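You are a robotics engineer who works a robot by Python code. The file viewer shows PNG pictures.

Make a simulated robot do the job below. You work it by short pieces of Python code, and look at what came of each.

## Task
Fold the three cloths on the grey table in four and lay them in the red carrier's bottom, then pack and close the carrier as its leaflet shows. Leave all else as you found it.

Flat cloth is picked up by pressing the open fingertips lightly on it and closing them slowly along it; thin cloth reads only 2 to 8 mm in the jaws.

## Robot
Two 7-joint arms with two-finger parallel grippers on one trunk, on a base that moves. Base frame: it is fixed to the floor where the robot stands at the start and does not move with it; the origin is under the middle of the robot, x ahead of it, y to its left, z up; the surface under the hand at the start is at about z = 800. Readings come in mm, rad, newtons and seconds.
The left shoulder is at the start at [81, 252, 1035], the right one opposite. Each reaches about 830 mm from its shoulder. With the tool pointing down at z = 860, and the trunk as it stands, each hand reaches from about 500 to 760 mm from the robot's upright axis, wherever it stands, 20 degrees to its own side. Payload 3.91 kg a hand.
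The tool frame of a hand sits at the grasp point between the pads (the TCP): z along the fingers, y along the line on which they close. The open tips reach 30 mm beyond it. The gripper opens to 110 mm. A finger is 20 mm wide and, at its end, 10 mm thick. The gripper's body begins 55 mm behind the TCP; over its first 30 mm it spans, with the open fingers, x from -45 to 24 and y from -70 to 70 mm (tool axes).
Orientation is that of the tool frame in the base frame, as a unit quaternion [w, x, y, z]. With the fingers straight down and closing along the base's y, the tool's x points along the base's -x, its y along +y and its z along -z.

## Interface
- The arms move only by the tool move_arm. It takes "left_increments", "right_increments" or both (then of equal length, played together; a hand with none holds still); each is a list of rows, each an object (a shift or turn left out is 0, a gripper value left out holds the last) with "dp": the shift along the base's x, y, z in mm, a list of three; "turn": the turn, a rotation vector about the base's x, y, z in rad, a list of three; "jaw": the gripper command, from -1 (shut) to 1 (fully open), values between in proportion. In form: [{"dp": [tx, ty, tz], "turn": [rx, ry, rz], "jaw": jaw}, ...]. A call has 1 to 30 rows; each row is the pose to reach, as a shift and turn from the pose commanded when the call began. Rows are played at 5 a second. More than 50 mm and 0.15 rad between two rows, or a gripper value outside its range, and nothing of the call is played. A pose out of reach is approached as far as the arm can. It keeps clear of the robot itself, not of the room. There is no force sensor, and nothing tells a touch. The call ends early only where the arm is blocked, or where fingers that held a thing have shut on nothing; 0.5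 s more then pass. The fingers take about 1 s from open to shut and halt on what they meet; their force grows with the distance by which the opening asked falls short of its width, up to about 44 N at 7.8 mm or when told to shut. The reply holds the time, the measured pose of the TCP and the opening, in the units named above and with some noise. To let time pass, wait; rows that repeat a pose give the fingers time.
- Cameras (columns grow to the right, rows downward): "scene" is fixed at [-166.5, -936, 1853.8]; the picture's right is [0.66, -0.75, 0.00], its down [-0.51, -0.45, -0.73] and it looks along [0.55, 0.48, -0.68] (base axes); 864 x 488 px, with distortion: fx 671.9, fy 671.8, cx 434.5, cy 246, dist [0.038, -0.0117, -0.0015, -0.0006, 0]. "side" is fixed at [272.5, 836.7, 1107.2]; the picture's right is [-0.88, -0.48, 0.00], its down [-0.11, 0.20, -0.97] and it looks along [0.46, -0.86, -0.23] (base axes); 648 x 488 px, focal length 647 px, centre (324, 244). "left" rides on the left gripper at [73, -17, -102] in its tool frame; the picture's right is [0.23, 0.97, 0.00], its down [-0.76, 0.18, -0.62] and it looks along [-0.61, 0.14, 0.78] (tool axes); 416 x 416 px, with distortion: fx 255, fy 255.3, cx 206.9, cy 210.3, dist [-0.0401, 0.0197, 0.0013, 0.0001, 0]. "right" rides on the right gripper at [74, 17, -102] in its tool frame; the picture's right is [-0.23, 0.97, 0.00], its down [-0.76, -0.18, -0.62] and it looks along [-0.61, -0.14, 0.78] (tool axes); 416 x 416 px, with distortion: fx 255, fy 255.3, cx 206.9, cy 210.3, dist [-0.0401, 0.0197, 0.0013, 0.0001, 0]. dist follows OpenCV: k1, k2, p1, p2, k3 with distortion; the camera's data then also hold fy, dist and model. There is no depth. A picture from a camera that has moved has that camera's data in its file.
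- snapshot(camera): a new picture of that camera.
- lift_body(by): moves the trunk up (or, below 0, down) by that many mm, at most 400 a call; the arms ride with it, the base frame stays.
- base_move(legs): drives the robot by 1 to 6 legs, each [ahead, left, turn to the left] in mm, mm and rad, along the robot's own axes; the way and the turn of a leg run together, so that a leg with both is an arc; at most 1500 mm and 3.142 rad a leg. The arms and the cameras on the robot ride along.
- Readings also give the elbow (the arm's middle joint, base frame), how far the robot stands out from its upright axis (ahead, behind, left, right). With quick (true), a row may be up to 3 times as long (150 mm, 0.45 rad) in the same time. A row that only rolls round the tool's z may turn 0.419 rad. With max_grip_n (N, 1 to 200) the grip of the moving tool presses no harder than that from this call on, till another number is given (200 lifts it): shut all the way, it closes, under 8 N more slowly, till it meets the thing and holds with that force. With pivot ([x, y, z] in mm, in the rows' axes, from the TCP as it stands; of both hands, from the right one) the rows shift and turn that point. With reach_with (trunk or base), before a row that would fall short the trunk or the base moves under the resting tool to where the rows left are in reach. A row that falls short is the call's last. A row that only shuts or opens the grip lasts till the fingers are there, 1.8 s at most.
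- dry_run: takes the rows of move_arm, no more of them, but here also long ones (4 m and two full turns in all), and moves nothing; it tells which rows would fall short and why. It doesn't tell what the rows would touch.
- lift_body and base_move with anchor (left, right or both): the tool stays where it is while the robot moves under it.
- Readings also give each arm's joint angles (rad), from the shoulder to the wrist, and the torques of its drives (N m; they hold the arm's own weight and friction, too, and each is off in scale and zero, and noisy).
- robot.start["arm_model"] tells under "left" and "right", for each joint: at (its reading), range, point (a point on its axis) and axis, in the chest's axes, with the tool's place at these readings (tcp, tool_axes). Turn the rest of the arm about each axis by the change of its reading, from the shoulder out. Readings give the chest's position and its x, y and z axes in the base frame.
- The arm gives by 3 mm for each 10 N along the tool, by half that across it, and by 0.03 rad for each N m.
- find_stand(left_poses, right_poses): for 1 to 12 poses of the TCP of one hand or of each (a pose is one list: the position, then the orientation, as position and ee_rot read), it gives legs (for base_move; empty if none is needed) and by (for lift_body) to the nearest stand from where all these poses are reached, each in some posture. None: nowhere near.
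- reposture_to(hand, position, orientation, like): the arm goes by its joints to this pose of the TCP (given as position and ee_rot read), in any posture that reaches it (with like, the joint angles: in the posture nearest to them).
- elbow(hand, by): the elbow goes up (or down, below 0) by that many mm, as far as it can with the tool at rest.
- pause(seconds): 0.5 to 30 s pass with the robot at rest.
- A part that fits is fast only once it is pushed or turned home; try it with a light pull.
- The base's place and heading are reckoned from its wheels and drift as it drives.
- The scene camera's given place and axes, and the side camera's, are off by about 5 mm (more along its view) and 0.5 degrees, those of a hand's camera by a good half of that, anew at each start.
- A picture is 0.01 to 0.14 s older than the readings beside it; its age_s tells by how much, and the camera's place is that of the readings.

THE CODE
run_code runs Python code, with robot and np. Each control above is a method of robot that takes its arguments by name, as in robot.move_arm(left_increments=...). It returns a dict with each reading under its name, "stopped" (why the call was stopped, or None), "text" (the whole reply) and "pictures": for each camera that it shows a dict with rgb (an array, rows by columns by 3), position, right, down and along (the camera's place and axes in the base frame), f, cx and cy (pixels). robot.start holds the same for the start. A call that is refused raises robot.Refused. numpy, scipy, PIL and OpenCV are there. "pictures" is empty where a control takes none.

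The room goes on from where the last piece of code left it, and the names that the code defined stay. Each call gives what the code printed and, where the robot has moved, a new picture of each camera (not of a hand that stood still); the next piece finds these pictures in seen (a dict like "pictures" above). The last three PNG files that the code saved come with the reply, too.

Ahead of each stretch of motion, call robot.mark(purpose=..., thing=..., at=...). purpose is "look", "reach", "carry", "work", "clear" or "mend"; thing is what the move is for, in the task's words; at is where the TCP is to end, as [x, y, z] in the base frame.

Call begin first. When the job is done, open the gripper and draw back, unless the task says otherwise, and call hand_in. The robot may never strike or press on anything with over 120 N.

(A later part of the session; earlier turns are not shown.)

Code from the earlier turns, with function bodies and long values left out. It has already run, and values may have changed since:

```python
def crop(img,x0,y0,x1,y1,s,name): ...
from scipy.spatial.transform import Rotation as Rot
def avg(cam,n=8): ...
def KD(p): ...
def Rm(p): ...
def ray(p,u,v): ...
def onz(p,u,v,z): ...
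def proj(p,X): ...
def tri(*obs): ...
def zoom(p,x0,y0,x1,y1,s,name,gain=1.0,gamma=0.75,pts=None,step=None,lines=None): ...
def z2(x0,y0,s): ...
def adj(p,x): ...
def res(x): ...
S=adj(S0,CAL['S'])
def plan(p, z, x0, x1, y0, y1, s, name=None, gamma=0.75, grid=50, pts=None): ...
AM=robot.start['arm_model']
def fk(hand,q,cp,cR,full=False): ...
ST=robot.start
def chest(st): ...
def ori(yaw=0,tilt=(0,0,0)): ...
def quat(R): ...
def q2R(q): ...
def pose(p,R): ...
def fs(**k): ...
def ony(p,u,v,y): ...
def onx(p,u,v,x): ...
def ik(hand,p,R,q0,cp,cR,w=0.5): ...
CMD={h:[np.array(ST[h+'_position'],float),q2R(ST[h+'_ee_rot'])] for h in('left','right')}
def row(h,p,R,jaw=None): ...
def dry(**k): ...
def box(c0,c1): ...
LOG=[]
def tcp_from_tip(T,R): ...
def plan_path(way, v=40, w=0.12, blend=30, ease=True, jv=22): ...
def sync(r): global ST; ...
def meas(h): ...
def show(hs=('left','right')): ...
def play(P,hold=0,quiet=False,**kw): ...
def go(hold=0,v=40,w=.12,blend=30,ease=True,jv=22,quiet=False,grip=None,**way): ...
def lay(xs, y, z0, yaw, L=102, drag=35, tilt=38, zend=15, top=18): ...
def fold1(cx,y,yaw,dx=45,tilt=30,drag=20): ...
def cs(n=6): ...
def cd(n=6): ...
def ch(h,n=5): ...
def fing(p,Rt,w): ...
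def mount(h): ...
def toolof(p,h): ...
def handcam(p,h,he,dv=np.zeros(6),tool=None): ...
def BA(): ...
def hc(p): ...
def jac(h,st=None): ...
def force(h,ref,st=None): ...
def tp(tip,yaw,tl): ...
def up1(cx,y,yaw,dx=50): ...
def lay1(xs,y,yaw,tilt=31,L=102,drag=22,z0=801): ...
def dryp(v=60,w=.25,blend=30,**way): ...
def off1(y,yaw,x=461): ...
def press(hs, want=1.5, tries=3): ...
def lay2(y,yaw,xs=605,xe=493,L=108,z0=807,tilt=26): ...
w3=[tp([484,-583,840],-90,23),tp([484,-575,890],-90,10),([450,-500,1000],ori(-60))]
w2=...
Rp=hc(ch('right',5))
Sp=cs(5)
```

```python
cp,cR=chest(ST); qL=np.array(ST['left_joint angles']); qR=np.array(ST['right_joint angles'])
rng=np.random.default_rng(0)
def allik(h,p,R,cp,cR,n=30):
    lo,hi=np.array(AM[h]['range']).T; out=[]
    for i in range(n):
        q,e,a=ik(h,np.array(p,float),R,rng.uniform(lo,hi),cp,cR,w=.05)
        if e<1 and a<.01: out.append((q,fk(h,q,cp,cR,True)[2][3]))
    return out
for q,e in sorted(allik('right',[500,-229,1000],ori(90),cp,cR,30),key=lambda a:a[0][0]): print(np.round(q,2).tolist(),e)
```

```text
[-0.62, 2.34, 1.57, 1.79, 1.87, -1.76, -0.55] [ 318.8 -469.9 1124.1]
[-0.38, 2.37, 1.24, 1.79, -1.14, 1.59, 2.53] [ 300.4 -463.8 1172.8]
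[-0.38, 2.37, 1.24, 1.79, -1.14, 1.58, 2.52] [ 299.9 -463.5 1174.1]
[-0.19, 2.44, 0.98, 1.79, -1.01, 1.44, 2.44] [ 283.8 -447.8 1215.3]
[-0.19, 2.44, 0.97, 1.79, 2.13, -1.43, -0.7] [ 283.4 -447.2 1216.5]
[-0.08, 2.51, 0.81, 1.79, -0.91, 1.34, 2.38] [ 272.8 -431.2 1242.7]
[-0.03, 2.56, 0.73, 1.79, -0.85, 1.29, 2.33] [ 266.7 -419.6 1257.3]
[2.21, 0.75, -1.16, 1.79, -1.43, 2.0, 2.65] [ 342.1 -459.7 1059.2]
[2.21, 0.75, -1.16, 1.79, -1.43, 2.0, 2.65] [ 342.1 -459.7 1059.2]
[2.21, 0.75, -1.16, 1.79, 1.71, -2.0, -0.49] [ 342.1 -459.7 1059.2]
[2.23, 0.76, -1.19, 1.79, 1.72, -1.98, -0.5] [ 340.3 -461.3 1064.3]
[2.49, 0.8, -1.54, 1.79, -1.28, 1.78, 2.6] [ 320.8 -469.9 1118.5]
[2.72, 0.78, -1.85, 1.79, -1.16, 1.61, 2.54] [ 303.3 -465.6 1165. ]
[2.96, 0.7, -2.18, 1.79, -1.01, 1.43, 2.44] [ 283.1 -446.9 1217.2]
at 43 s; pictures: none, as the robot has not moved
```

```python
qT,e,a=ik('right',np.array([500,-270,1000.]),ori(90),[2.45,.8,-1.5,1.8,1.85,-1.8,-.5],cp,cR); print(np.round(qT,2),e,a)
for t in np.linspace(0,1,11):
    p,R,pts,_=fk('right',qR+(qT-qR)*t,cp,cR,True); print(round(t,1),p,np.round(R[:,2],2).tolist(),'elbow',pts[3],'wrist',pts[5])
def track(h,poses,q0,cp,cR,verbose=True):
    q=np.array(q0,float); ok=True
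    for p,R,*_ in poses:
        q,e,a=ik(h,np.array(p,float),R,q,cp,cR,w=.3); ok&=(e<1.5 and a<.01)
        if verbose: print('  ',np.array(p,float),np.round(q,2).tolist(),round(e,1),round(a,3))
    return ok
b=220
for cx,y in((527,-11),(520,262)):
    print('right',y-b); track('right',[([cx,y-b,831],ori(90))]+up1(cx,y-b,90)+lay1(cx+50,y-b,90)[-1:],qT,cp,cR)
for cx,y in((527,165),(520,438)):
    print('left',y-b); track('left',[([cx,y-b,831],ori(-90))]+up1(cx,y-b,-90)+lay1(cx+50,y-b,-90)[-1:],qL,cp,cR)
```

```text
[ 2.5  0.9 -1.5  1.8  1.8 -1.8 -0.6] 0.0001362802984569226 8.469385512078327e-07
0.0 [ 461.9 -539.9 1010.4] [-0.0, 0.0, -1.0] elbow [ 168.3 -566.1 1109.9] wrist [ 462.2 -540.6 1200.4]
0.1 [ 432.1 -566.6 1000. ] [0.01, 0.05, -1.0] elbow [ 135.8 -576.2 1095.9] wrist [ 429.8 -575.8 1189.8]
0.2 [ 413.  -575.8  977.5] [0.02, 0.12, -0.99] elbow [ 115.3 -582.7 1070.6] wrist [ 408.4 -599.3 1166. ]
0.3 [ 408.6 -566.1  950.1] [0.03, 0.21, -0.98] elbow [ 110.1 -585.  1039.8] wrist [ 402.7 -606.6 1135.6]
0.4 [ 418.9 -538.5  926.3] [0.03, 0.3, -0.95] elbow [ 121.  -583.  1010.2] wrist [ 413.6 -595.3 1107.5]
0.5 [ 439.3 -496.2  912.9] [0.01, 0.36, -0.93] elbow [ 146.2 -576.5  988.4] wrist [ 437.4 -565.1 1090. ]
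0.6 [ 463.  -444.4  913.1] [-0.02, 0.39, -0.92] elbow [ 181.7 -565.9  979.5] wrist [ 466.7 -518.3 1088.1]
0.7 [ 483.3 -389.3  925.8] [-0.05, 0.37, -0.93] elbow [ 221.7 -551.5  987.1] wrist [ 492.7 -459.1 1102.3]
0.8 [ 496.2 -337.8  947.2] [-0.06, 0.29, -0.95] elbow [ 259.4 -534.  1012.1] wrist [ 508.2 -393.4 1128.5]
0.9 [ 501.  -296.3  972.8] [-0.05, 0.17, -0.98] elbow [ 288.3 -513.9 1052.8] wrist [ 510.2 -328.1 1159.9]
1.0 [ 500. -270. 1000.] [0.0, 0.0, -1.0] elbow [ 303.1 -492.1 1105.5] wrist [ 500.1 -270.  1190. ]
right -231
   [ 527. -231.  831.] [2.18, 0.8, -1.63, 1.79, 1.57, -1.52, -0.58] 0.0 0.0
   [ 530. -231.  860.] [2.22, 0.8, -1.61, 1.78, 1.61, -1.57, -0.59] 0.0 0.0
   [ 571.3 -231.   947.4] [2.36, 0.77, -1.55, 1.71, 1.58, -1.6, -0.63] 0.0 0.0
   [ 437.5 -231.   839.7] [2.1, 1.07, -1.64, 2.5, 0.91, -1.45, -0.1] 0.0 0.0
right 42
   [520.  42. 831.] [2.17, 0.08, -1.63, 1.4, 1.59, -1.51, -0.25] 0.0 0.0
   [523.  42. 860.] [2.22, 0.07, -1.6, 1.39, 1.63, -1.55, -0.26] 0.0 0.0
   [564.3  42.  947.4] [2.37, 0.06, -1.56, 1.31, 1.58, -1.59, -0.31] 0.0 0.0
   [430.5  42.  839.7] [2.22, 0.09, -1.72, 2.03, 1.06, -1.62, 0.4] 0.0 0.0
left -55
   [527. -55. 831.] [2.14, 0.03, -1.59, 1.33, 1.55, -1.55, -0.27] 0.0 0.0
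   [530. -55. 860.] [2.18, 0.03, -1.55, 1.31, 1.59, -1.59, -0.29] 0.0 0.0
   [571.3 -55.  947.4] [2.34, 0.01, -1.52, 1.24, 1.54, -1.62, -0.34] 0.0 0.0
   [437.5 -55.  839.7] [2.18, 0.06, -1.69, 1.98, 1.04, -1.64, 0.36] 0.0 0.0
left 218
   [520. 218. 831.] [2.12, 0.79, -1.56, 1.82, 1.54, -1.56, -0.54] 0.0 0.0
   [523. 218. 860.] [2.17, 0.78, -1.53, 1.81, 1.58, -1.61, -0.54] 0.0 0.0
   [564.3 218.  947.4] [2.3, 0.75, -1.47, 1.74, 1.55, -1.64, -0.58] 0.0 0.0
   [430.5 218.  839.7] [2.14, 1.02, -1.69, 2.5, 0.92, -1.47, -0.04] 2.0 0.008
at 43 s; pictures: none, as the robot has not moved
```

```python
def odo(st=None): return np.array((st or ST)['robot x, y, heading'],float)
def resync(hs=('left','right')):
    for h in hs:
        p=robot.snapshot(camera=h)['pictures'][h]
        CMD[h]=list(meas(h))
def base(legs,**k):
    o0=odo(); r=robot.base_move(legs=legs,**k); sync(r); o1=odo()
    if r['stopped']: print('!!',r['text'])
    Rz=Rot.from_euler('z',o1[2]-o0[2]).as_matrix()
    for h in CMD:
        if k.get('anchor') in(h,'both'): continue
        CMD[h]=[Rz@(CMD[h][0]-[o0[0],o0[1],0])+[o1[0],o1[1],0],Rz@CMD[h][1]]
    print('odo',o1.round(3).tolist(),'stands',r['stands out'],'clock',r['clock']); show(); return r
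def repost(h,p,R,like):
    r=robot.reposture_to(hand=h,position=[float(a) for a in p],orientation=quat(R),like=[float(a) for a in like]); sync(r)
    if r['stopped']: print('!!',r['text'])
    CMD[h]=[np.array(p,float),R]; print('clock',r['clock']); show([h])
robot.mark(purpose='reach',thing='yellow cloth',at=[527,-11,831])
r=base([[-30,220,0]])
```

```text
odo [-31.6, 219.4, -0.005] stands [530.0, 320.0, 400.0, 630.0] clock 46.0
left at [439.7 258.3 959.7] err [ 2.3  2.9 -0.3] rot err(mrad) [ 4.2 -1.4  5.6] open 50.3 q [2.32, 0.34, -1.42, 1.75, 1.76, -1.75, -0.13] tq [16.38, 0.4, 8.21, -2.02, -0.13, -0.04, -0.13]
right at [ 430.4 -321.5 1009.6] err [ 5.1  3.  -0.4] rot err(mrad) [2.7 0.7 2.5] open 40.5 q [-0.13, 1.84, 1.02, 1.52, 1.77, -1.85, 1.23] tq [11.53, 10.43, 8.6, -1.8, 0.25, -0.08, -0.04]
at 46 s; pictures: scene, right, left, side
```

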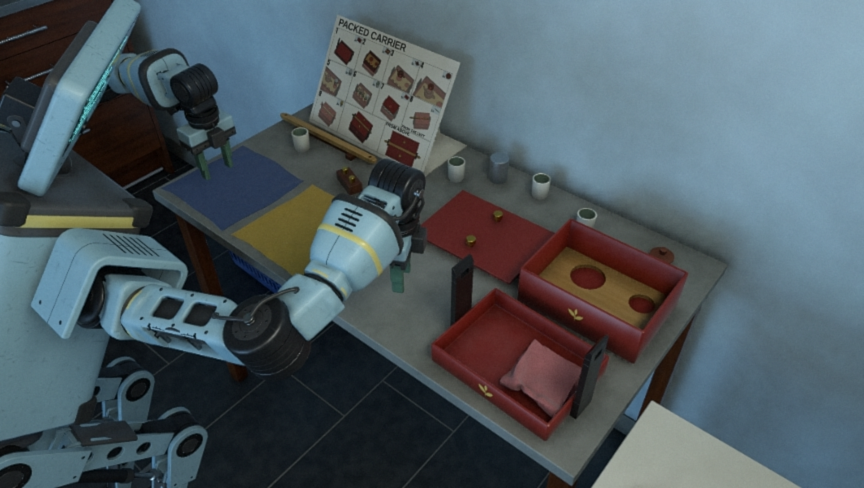

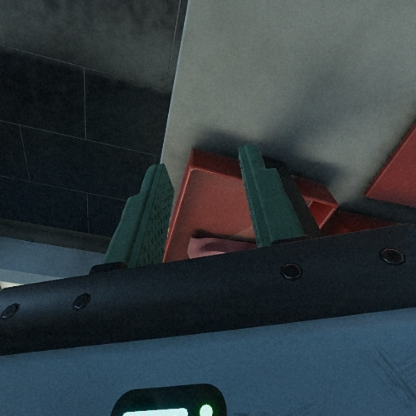

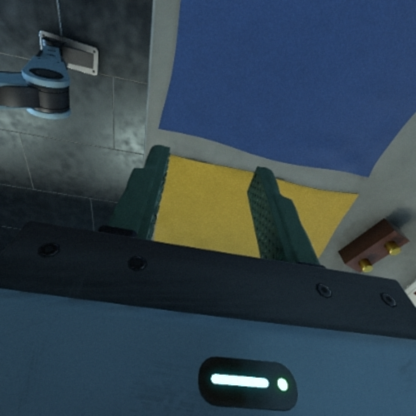

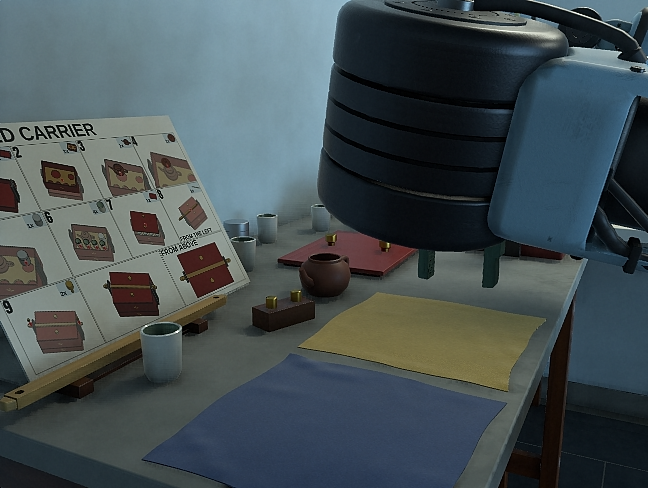

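```python
def heading(st): a=np.array(st['chest axes'])[1]; return np.arctan2(-a[0],a[1])
print(LOG[-2]['chest axes'],LOG[-1]['chest axes'],LOG[-2]['chest position'],LOG[-1]['chest position'],proj(S,[272.5,836.7,1107.2]))
def ride(st0,st1,C0):
    # shift of the commanded poses after a base move, from the two tools' own readings
    dh=heading(st1)-heading(st0); Rz=Rot.from_euler('z',dh).as_matrix()
    t=np.mean([np.array(st1[k])-Rz@np.array(st0[k]) for k in('left_position','right_position','chest position')],0); t[2]=0
    for h in CMD: CMD[h]=[Rz@C0[h][0]+t,Rz@C0[h][1]]
ride(LOG[-2],LOG[-1],{'left':[np.array([470,40,960.]),ori(-90)],'right':[np.array([462,-540,1010.]),ori(-60)]}); show()
def base(legs,**k):
    st0=ST; C0={h:list(CMD[h]) for h in CMD}; r=robot.base_move(legs=legs,**k); sync(r)
    if r['stopped']: print('!!',r['text'])
    ride(st0,ST,C0); print('odo',odo().round(3).tolist(),'heading',round(heading(ST),4),'stands',r['stands out'],'clock',r['clock']); show(); return r
repost('right',[490,-45,980],ori(90),qT)
```

```text
[[0.8309, 0.0, -0.5564], [0.0, 1.0, 0.0], [0.5564, 0.0, 0.8309]] [[0.831, -0.0021, -0.5563], [0.0028, 1.0, 0.0005], [0.5563, -0.002, 0.831]] [64.7, -0.1, 1046.5] [34.6, 219.9, 1046.4] [[-6. 45.]]
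left at [439.7 258.3 959.7] err [-0.1 -0.3 -0.3] rot err(mrad) [ 4.2 -1.4  1.4] open 50.3 q [2.32, 0.34, -1.42, 1.75, 1.76, -1.75, -0.13] tq [16.38, 0.4, 8.21, -2.02, -0.13, -0.04, -0.13]
right at [ 430.4 -321.5 1009.6] err [ 0.2 -0.2 -0.4] rot err(mrad) [ 2.7  0.7 -1.7] open 40.5 q [-0.13, 1.84, 1.02, 1.52, 1.77, -1.85, 1.23] tq [11.53, 10.43, 8.6, -1.8, 0.25, -0.08, -0.04]
clock 52.9
right at [490.2 -45.7 980.1] err [ 0.2 -0.7  0.1] rot err(mrad) [-2.8  0.  11.3] open 40.5 q [-0.12, 2.47, 0.76, 1.74, 2.18, -1.32, -0.87] tq [15.89, 3.99, 7.67, -5.19, 0.08, -0.16, -0.08]
at 53 s; pictures: scene, right, side
```

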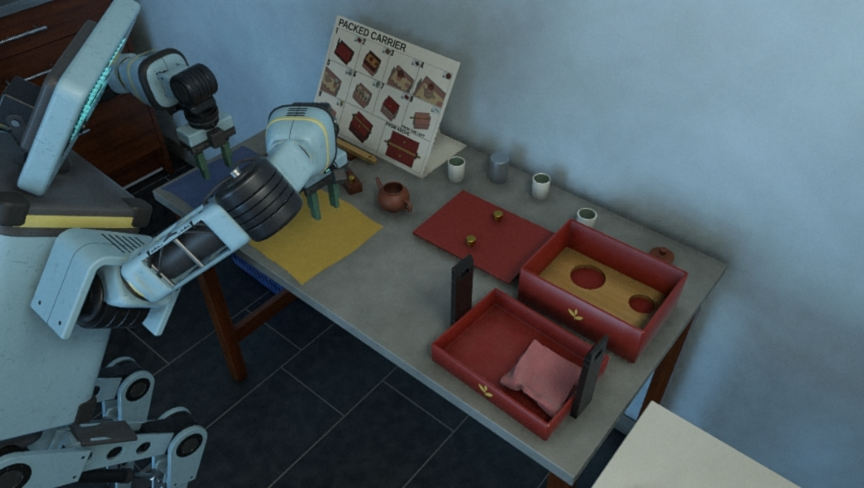

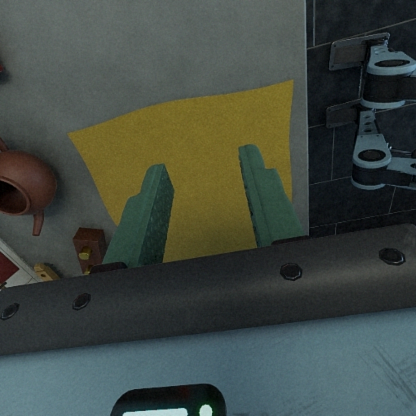

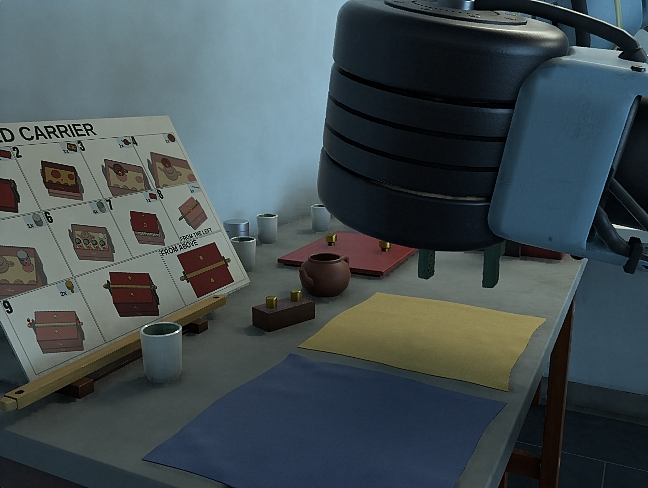

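```python
Rp=hc(ch('right',4)); Lp=hc(ch('left',4)); S2=cs(6); RY=Rp; LY=Lp
plan(Rp,801.5,370,800,-130,200,2.5,'a.png',grid=20); plan(Lp,801.5,370,800,0,400,2.5,'b.png',grid=20)
def f1(cx,y,yaw): return [([cx,y,870],ori(yaw)),([cx,y,830],ori(yaw))]+up1(cx,y,yaw,45)+lay1(cx+45,y,yaw,tilt=38,L=110,drag=12)+off1(y,yaw,cx+45-122)
dryp(v=35,left=f1(529,164,-90),right=f1(529,-16,90))
```

```text
dry 16 every row is in reach
at 53 s; pictures: scene, side, a.png, b.png
```

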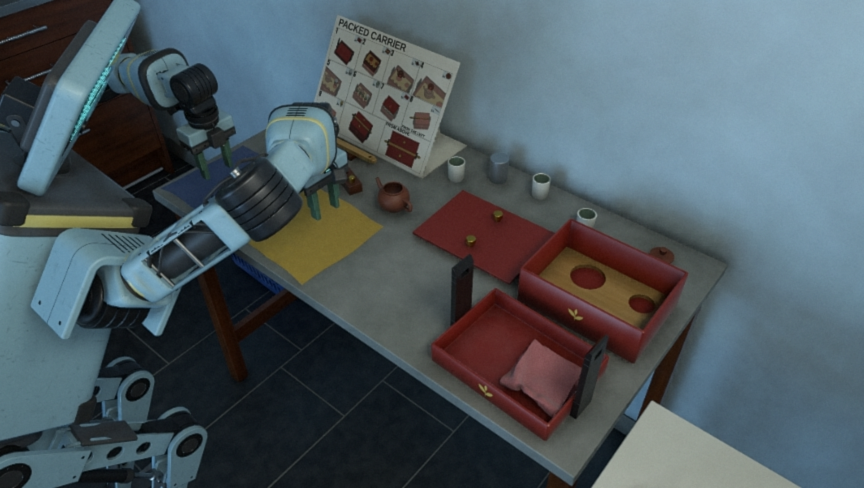

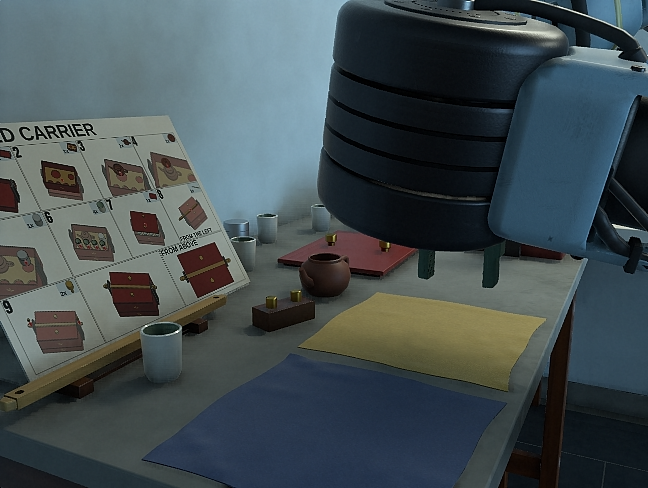

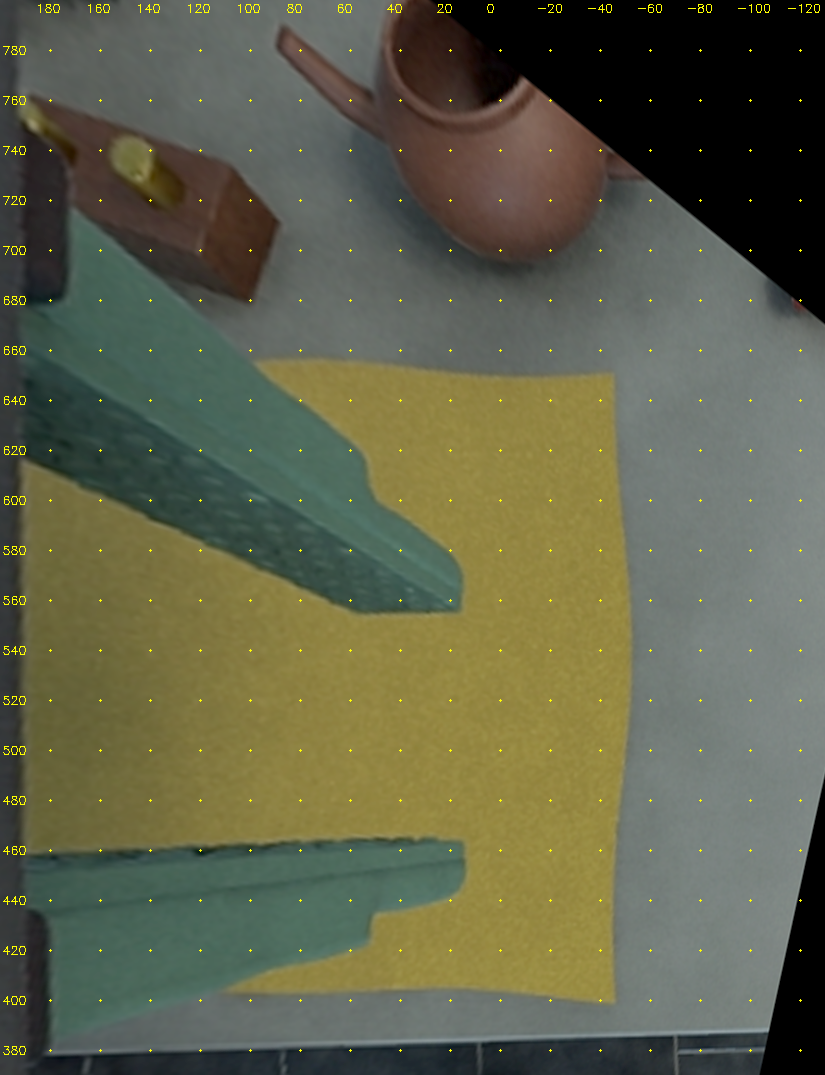

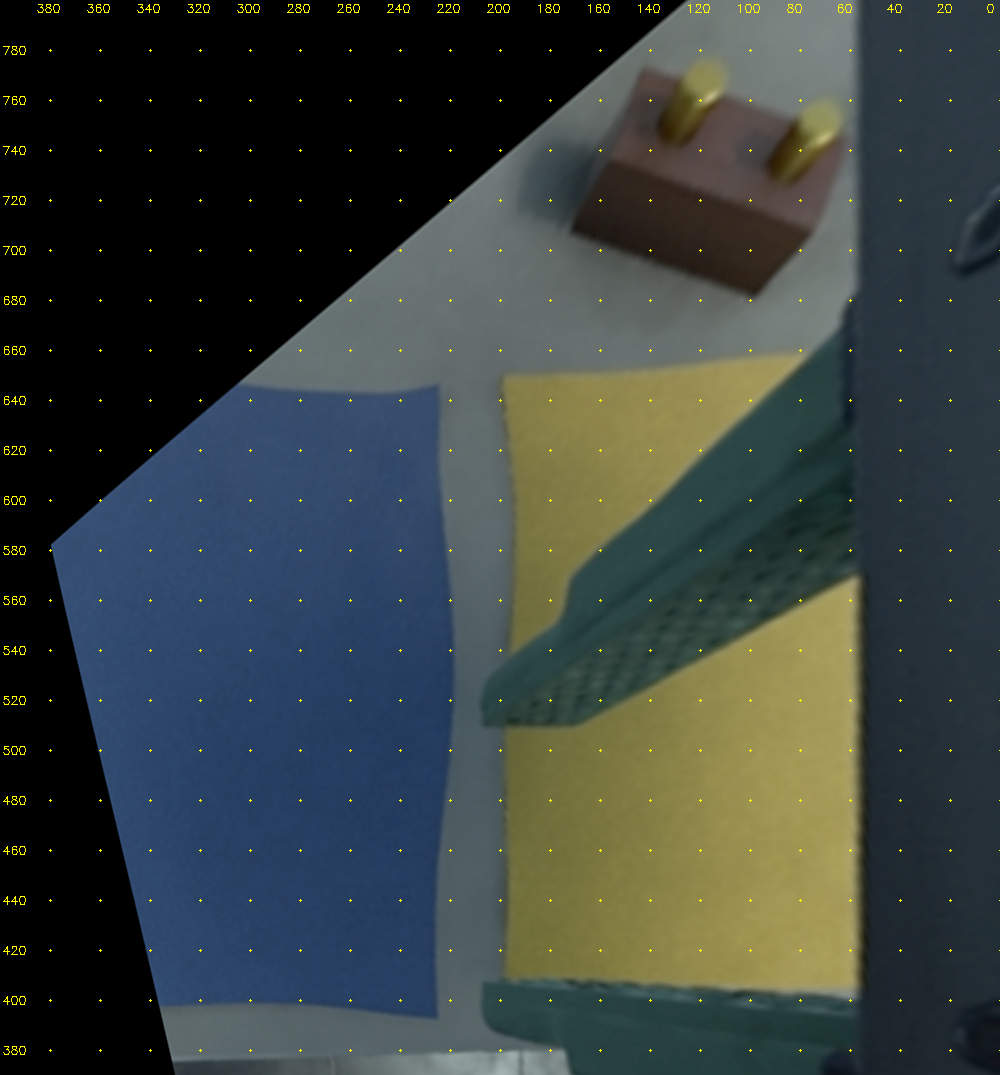

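```python
robot.mark(purpose='reach',thing='yellow cloth',at=[526,74,830])
go(left=[([526,164,880],ori(-90),34),([526,164,845],None,34,25),([526,164,829.5],None,34,9)],right=[([526,-16,880],ori(90),34),([526,-16,845],None,34,25),([526,-16,829.2],None,34,9)],v=36,blend=25)
press(['left','right'])
robot.mark(purpose='work',thing='yellow cloth',at=[526,74,830])
go(left=[(None,None,0)],right=[(None,None,0)],jv=5.7,ease=False)
```

```text
rows 9 clock 55.6 chest [34.4, 220.6, 1046.9]
left at [526.1 164.5 831.2] err [0.1 0.5 1.7] rot err(mrad) [ 0.  -2.8 -0. ] open 34.3 q [2.13, -0.01, -1.57, 1.18, 1.54, -1.56, -0.38] tq [16.13, 0.26, 6.2, -0.37, -0.1, -0.01, -0.09]
right at [525.7 -15.8 830.8] err [-0.3  0.2  1.6] rot err(mrad) [-7.1  1.4 11.3] open 34.3 q [-0.64, 2.47, 1.03, 1.66, 1.82, -1.25, -0.71] tq [18.03, 1.89, 7.71, -2.65, 0.26, -0.22, -0.09]
give {'left': np.float64(1.7), 'right': np.float64(1.6)}
rows 6 clock 57.8 chest [34.3, 220.5, 1046.9]
left at [526.3 164.  831.2] err [0.3 0.  1.7] rot err(mrad) [ 5.7 -2.8 -2.8] open 2.0 q [2.13, -0.01, -1.57, 1.17, 1.54, -1.56, -0.38] tq [16.8, 0.09, 6.05, -1.0, -0.09, -0.18, -0.13]
right at [525.6 -15.9 830.7] err [-0.4  0.1  1.5] rot err(mrad) [-7.1  4.2 11.3] open 2.0 q [-0.64, 2.47, 1.03, 1.66, 1.82, -1.25, -0.71] tq [18.26, 0.87, 7.95, -1.92, 0.14, -0.14, 0.01]
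at 58 s; pictures: scene, right, left, side
```

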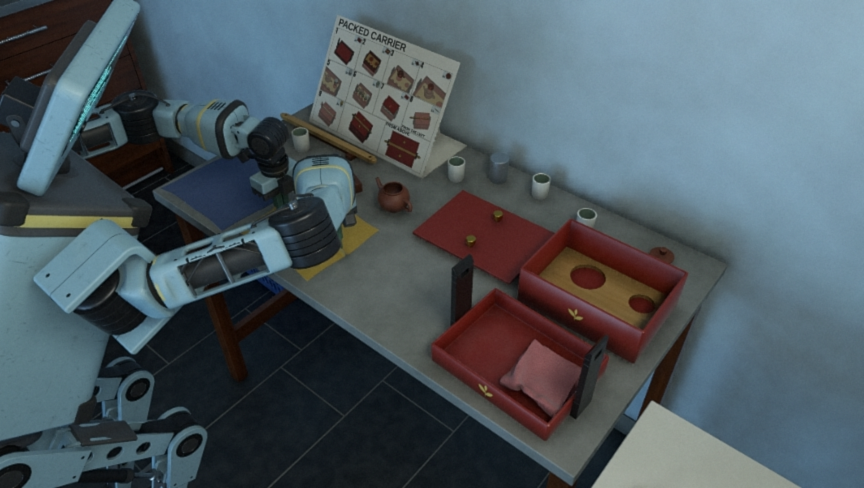

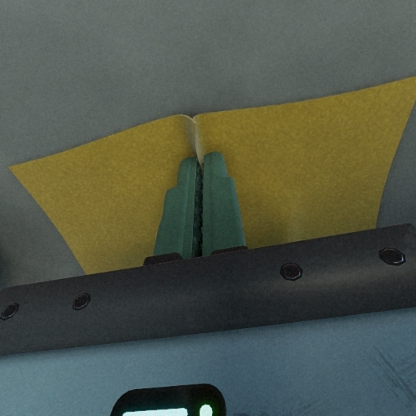

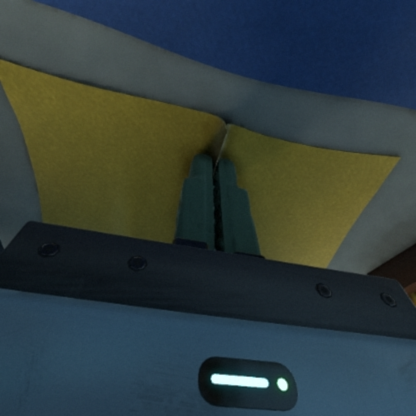

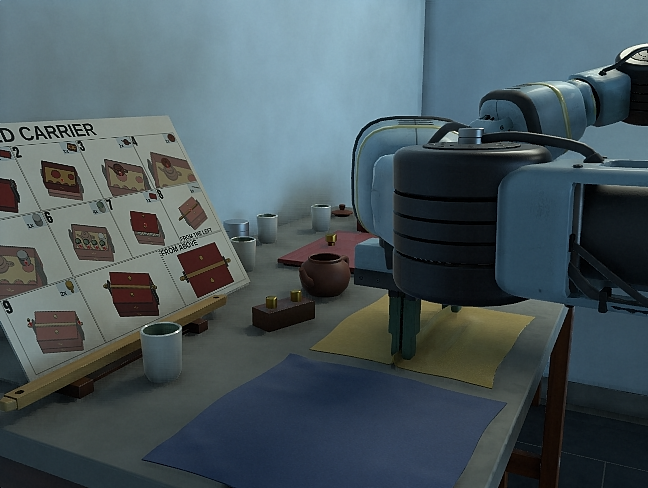

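```python
CMD['right'][1]=Rot.from_rotvec([-.003,0,.011]).as_matrix()@CMD['right'][1]
def fold(cx,y,yaw,dx=50,L=112,tilt=38):
    xs=cx+dx
    return [(*tp([cx+3,y,830],yaw,0)[:2],None,16),(*tp([xs,y,801+L+12],yaw,11)[:2],None,17)],[tp([xs-d,y,801+hh],yaw,tl) for d,hh,tl in[(22,L-8,15),(57,L*.61,23),(94,L*.35,32),(L+14,13,tilt)]]
ul,ll=fold(526,164,-90); ur,lr=fold(526,-16,90)
if dryp(v=25,left=ul+ll,right=ur+lr):
    robot.mark(purpose='work',thing='yellow cloth',at=[432,74,838])
    go(left=ul,right=ur,v=16,quiet=True)
    print(ST['left_gripper_width'],ST['right_gripper_width'])
    zoom(cd(2),280,180,580,400,4,'a.png')
    go(left=ll,right=lr,v=14)
```

```text
dry 16 every row is in reach
2.0 2.0
rows 14 clock 64.8 chest [34.7, 220.5, 1047.3]
left at [431.4 164.  836.7] err [-0.1  0.  -0.9] rot err(mrad) [-0.5 -2.2  1.3] open 2.0 q [2.26, 0.04, -1.8, 1.96, 0.95, -1.58, 0.42] tq [14.45, 0.32, 8.59, -0.86, -0.71, -0.32, -0.08]
right at [431.4  -8.2 837.9] err [-0.1  7.8  0.3] rot err(mrad) [-2.7  3.6 -0.9] open 2.0 q [-0.55, 2.21, 0.89, 2.47, 0.76, -1.2, 0.17] tq [12.59, 2.08, 6.7, 0.0, -0.49, -0.28, -0.01]
at 65 s; pictures: scene, right, left, side, a.png
```

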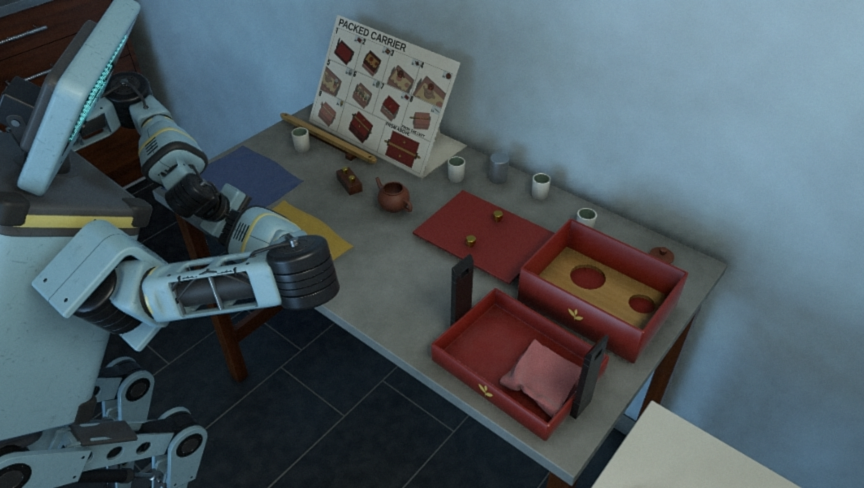

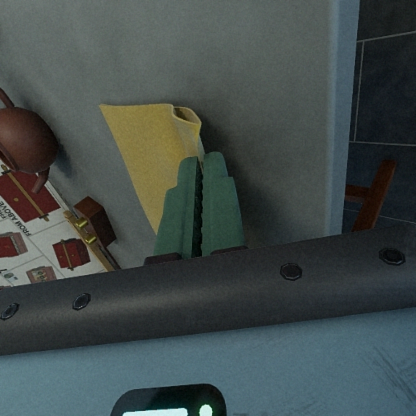

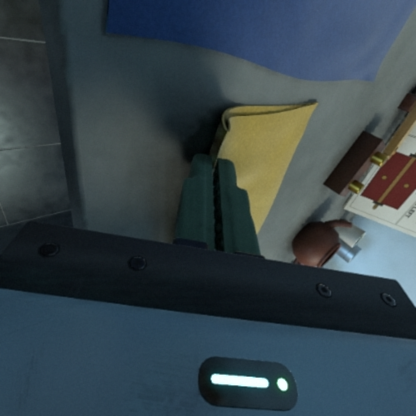

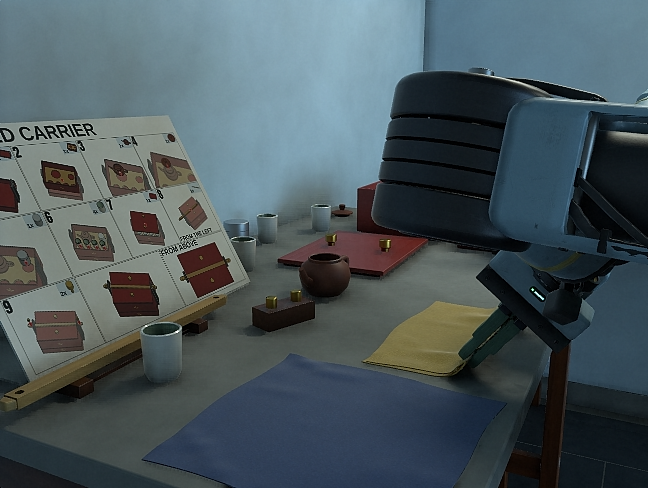

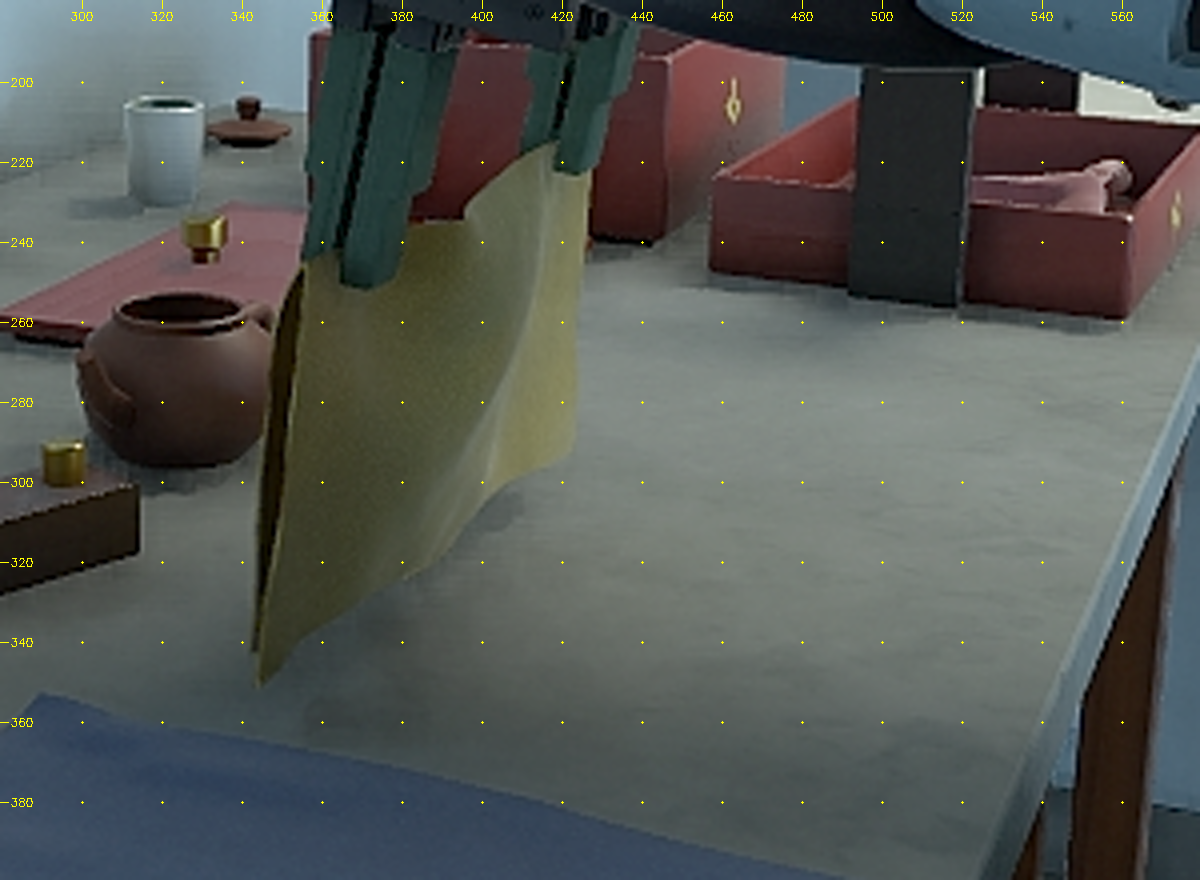

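```python
for l in LOG[-3:]: print(l['text'][:700]); print('--')
print(ur[-1][0])
```

```text
clock: 57.8
left_position: [526.3, 164.0, 831.2]
left_ee_rot: [-0.001, 0.708, 0.706, 0.003]
left_gripper_width: 2.0
left_joint angles: [2.129, -0.014, -1.571, 1.173, 1.538, -1.564, -0.382]
left_joint torques: [16.8, 0.09, 6.05, -1.0, -0.09, -0.18, -0.13]
left_elbow: [384.0, 437.0, 1024.8]
right_position: [525.6, -15.9, 830.7]
right_ee_rot: [0.004, 0.711, -0.703, 0.001]
right_gripper_width: 2.0
right_joint angles: [-0.641, 2.468, 1.033, 1.66, 1.817, -1.246, -0.712]
right_joint torques: [18.26, 0.87, 7.95, -1.92, 0.14, -0.14, 0.01]
right_elbow: [316.0, -220.1, 1113.0]
left joints allow a turn about the tool's z of: [2.618, -3.316]
right joints allow a turn about the tool's z of: [3.665, -2.269
--
clock: 61.0
left_position: [570.0, 164.5, 954.4]
left_ee_rot: [0.068, 0.704, 0.704, 0.07]
left_gripper_width: 2.0
left_joint angles: [2.33, -0.044, -1.496, 1.072, 1.511, -1.628, -0.456]
left_joint torques: [18.62, 1.39, 7.35, -1.47, -0.38, 0.14, -0.12]
left_elbow: [378.0, 427.0, 1094.0]
right_position: [570.7, -8.7, 954.4]
right_ee_rot: [-0.064, 0.705, -0.703, 0.068]
right_gripper_width: 2.0
right_joint angles: [-0.464, 2.501, 1.117, 1.564, 1.84, -1.332, -0.747]
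right_joint torques: [18.46, 2.55, 8.74, -3.81, 0.0, 0.13, 0.0]
right_elbow: [302.9, -208.9, 1164.0]
left joints allow a turn about the tool's z of: [2.443, -3.491]
right joints allow a turn about the tool's z of: [3.665, -2.269]
tru
--
clock: 64.8
left_position: [431.4, 164.0, 836.7]
left_ee_rot: [0.231, 0.668, 0.669, 0.231]
left_gripper_width: 2.0
left_joint angles: [2.255, 0.038, -1.801, 1.957, 0.953, -1.58, 0.417]
left_joint torques: [14.45, 0.32, 8.59, -0.86, -0.71, -0.32, -0.08]
left_elbow: [384.9, 455.0, 1061.2]
right_position: [431.4, -8.2, 837.9]
right_ee_rot: [-0.228, 0.669, -0.669, 0.23]
right_gripper_width: 2.0
right_joint angles: [-0.546, 2.211, 0.888, 2.466, 0.763, -1.197, 0.173]
right_joint torques: [12.59, 2.08, 6.7, 0.0, -0.49, -0.28, -0.01]
right_elbow: [255.0, -285.0, 1110.1]
left joints allow a turn about the tool's z of: [3.491, -2.967]
right joints allow a turn about the tool's z of: [2.967, -3.491]
tr
--
[570.3 -16.  954.4]
at 65 s; pictures: none, as the robot has not moved
```

```python
for l in LOG[-2:]: print(l['text'][690:]); print('--')
for l in LOG[-6:]: print(l['right_position'],l['robot x, y, heading'],l['chest position'],l['chest axes'][1],l['stopped'])
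print(CMD['right'])
```

```text
2.269]
trunk travel left (down, up): [-297.0, 217.0]
robot x, y, heading: [-31.7, 219.8, -0.005]
stands out: [650.0, 320.0, 310.0, 510.0]
chest position: [34.7, 220.5, 1047.2]
chest axes: [[0.8312, -0.0023, -0.5559], [0.0028, 1.0, 0.0], [0.5559, -0.0015, 0.8312]]
--
-3.491]
trunk travel left (down, up): [-297.0, 217.0]
robot x, y, heading: [-31.7, 219.8, -0.005]
stands out: [490.0, 320.0, 310.0, 580.0]
chest position: [34.7, 220.5, 1047.3]
chest axes: [[0.8312, -0.0023, -0.5559], [0.0028, 1.0, -0.0001], [0.5559, -0.0015, 0.8313]]
--
[430.4, -321.5, 1009.6] [-31.6, 219.4, -0.005] [34.6, 219.9, 1046.4] [0.0028, 1.0, 0.0005] None
[490.2, -45.7, 980.1] [-31.7, 219.8, -0.005] [34.6, 220.4, 1047.1] [0.0028, 1.0, 0.0001] None
[525.7, -15.8, 830.8] [-31.7, 219.8, -0.005] [34.4, 220.6, 1046.9] [0.0027, 1.0, -0.0001] None
[525.6, -15.9, 830.7] [-31.7, 219.7, -0.005] [34.3, 220.5, 1046.9] [0.0028, 1.0, 0.0] None
[570.7, -8.7, 954.4] [-31.7, 219.8, -0.005] [34.7, 220.5, 1047.2] [0.0028, 1.0, 0.0] None
[431.4, -8.2, 837.9] [-31.7, 219.8, -0.005] [34.7, 220.5, 1047.3] [0.0028, 1.0, -0.0001] None
[array([431.5, -16. , 837.6]), array([[-0. , -0.8,  0.6],
       [-1. ,  0. ,  0. ],
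       [-0. , -0.6, -0.8]])]
at 65 s; pictures: none, as the robot has not moved
```

```python
def fix(h,thr=1.5,axes=(0,1,2)):
    p,R=meas(h)
    for i in axes:
        if abs(p[i]-CMD[h][0][i])>thr: CMD[h][0][i]=p[i]
fix('right')
print('drawers',onz(S,150,186,0),onz(S,128,195,0),'pole',proj(S,[[272,837,0],[272,837,800]]))
robot.mark(purpose='clear',thing='yellow cloth',at=[500,74,915])
go(left=[(None,None,20)],right=[(None,None,20)],jv=9,quiet=True)
def off(x,y,yaw,end): return [(*tp([x-15,y,832],yaw,35)[:2],None,14),(*tp([x-10,y,865],yaw,20)[:2],None,25),(end,ori(yaw),34)]
go(left=off(450,164,-90,[505,150,915]),right=off(450,-8,90,[505,-30,915]),v=32)
zoom(cd(3),330,270,580,410,5,'a.png')
```

```text
drawers [ 785.8 1598.1    0. ] [ 687.6 1612.4    0. ] pole [[138.  342.6]
 [ 46.6 153.2]]
rows 8 clock 67.9 chest [34.7, 220.5, 1046.8]
left at [504.4 150.4 914.7] err [-0.6  0.4 -0.3] rot err(mrad) [4.2 4.2 2.8] open 34.3 q [2.25, -0.04, -1.48, 1.21, 1.62, -1.69, -0.31] tq [17.87, 1.35, 7.5, -0.99, -0.26, 0.11, -0.09]
right at [505.  -30.2 915.4] err [ 0.  -0.2  0.4] rot err(mrad) [-5.7  0.   7.1] open 34.3 q [-0.44, 2.4, 1.03, 1.74, 1.93, -1.37, -0.73] tq [18.17, 2.2, 8.09, -2.93, 0.02, -0.06, 0.04]
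at 68 s; pictures: scene, right, left, side, a.png
```

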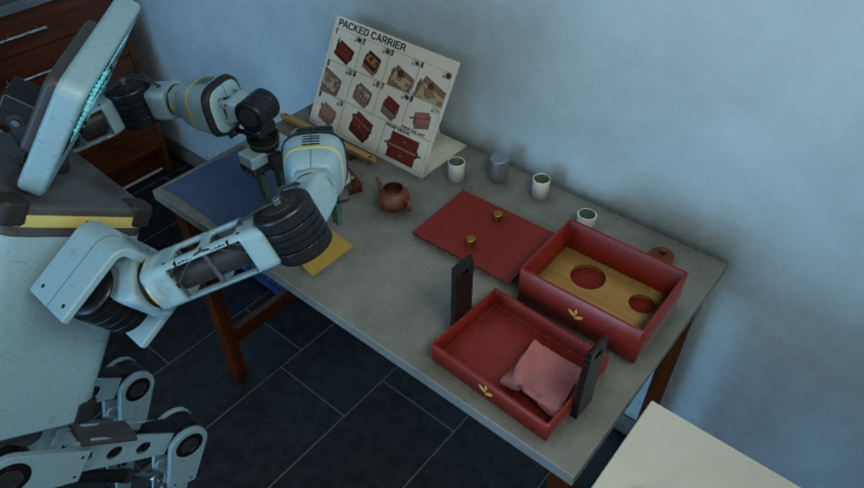

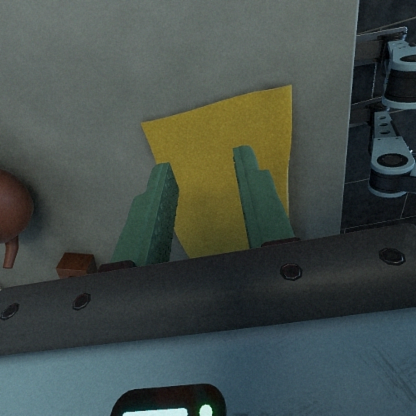

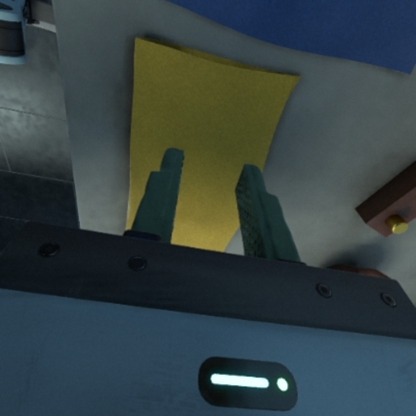

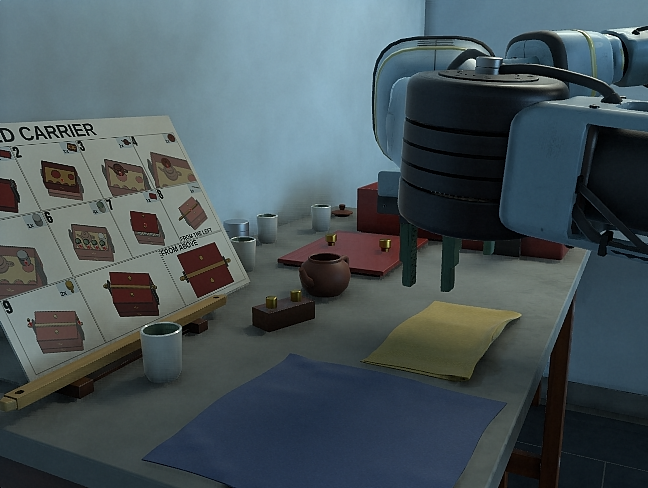

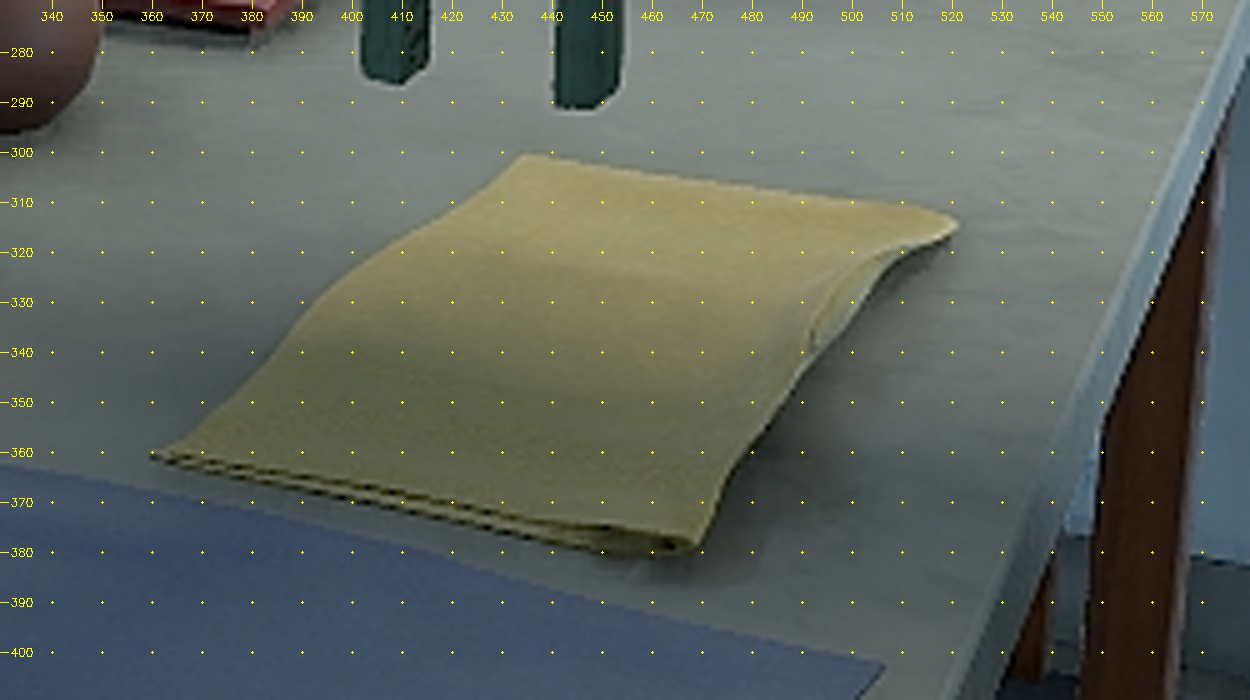

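```python
robot.mark(purpose='reach',thing='blue cloth',at=[520,350,830])
r=base([[0,290,0]])
Rp=hc(ch('right',4)); Lp=hc(ch('left',4)); RB=Rp; LB=Lp
plan(Rp,801.5,370,720,60,380,2.5,'a.png',grid=20); plan(Lp,801.5,370,720,280,560,2.5,'b.png',grid=20)
```

```text
odo [-28.4, 514.6, -0.008] heading -0.0076 stands [590.0, 320.0, 310.0, 540.0] clock 71.2
left at [505.7 439.3 914.7] err [-0.   0.5 -0.3] rot err(mrad) [4.2 1.4 4.8] open 34.3 q [2.25, -0.04, -1.48, 1.21, 1.62, -1.69, -0.31] tq [18.21, 0.96, 7.77, -1.26, -0.2, -0.06, -0.1]
right at [504.7 258.4 915.2] err [-0.2 -0.4  0.2] rot err(mrad) [-5.7 -2.8  7.6] open 34.3 q [-0.44, 2.4, 1.03, 1.74, 1.93, -1.37, -0.73] tq [17.38, 2.11, 8.52, -3.46, 0.13, -0.06, -0.05]
at 71 s; pictures: scene, right, left, side, a.png, b.png
```

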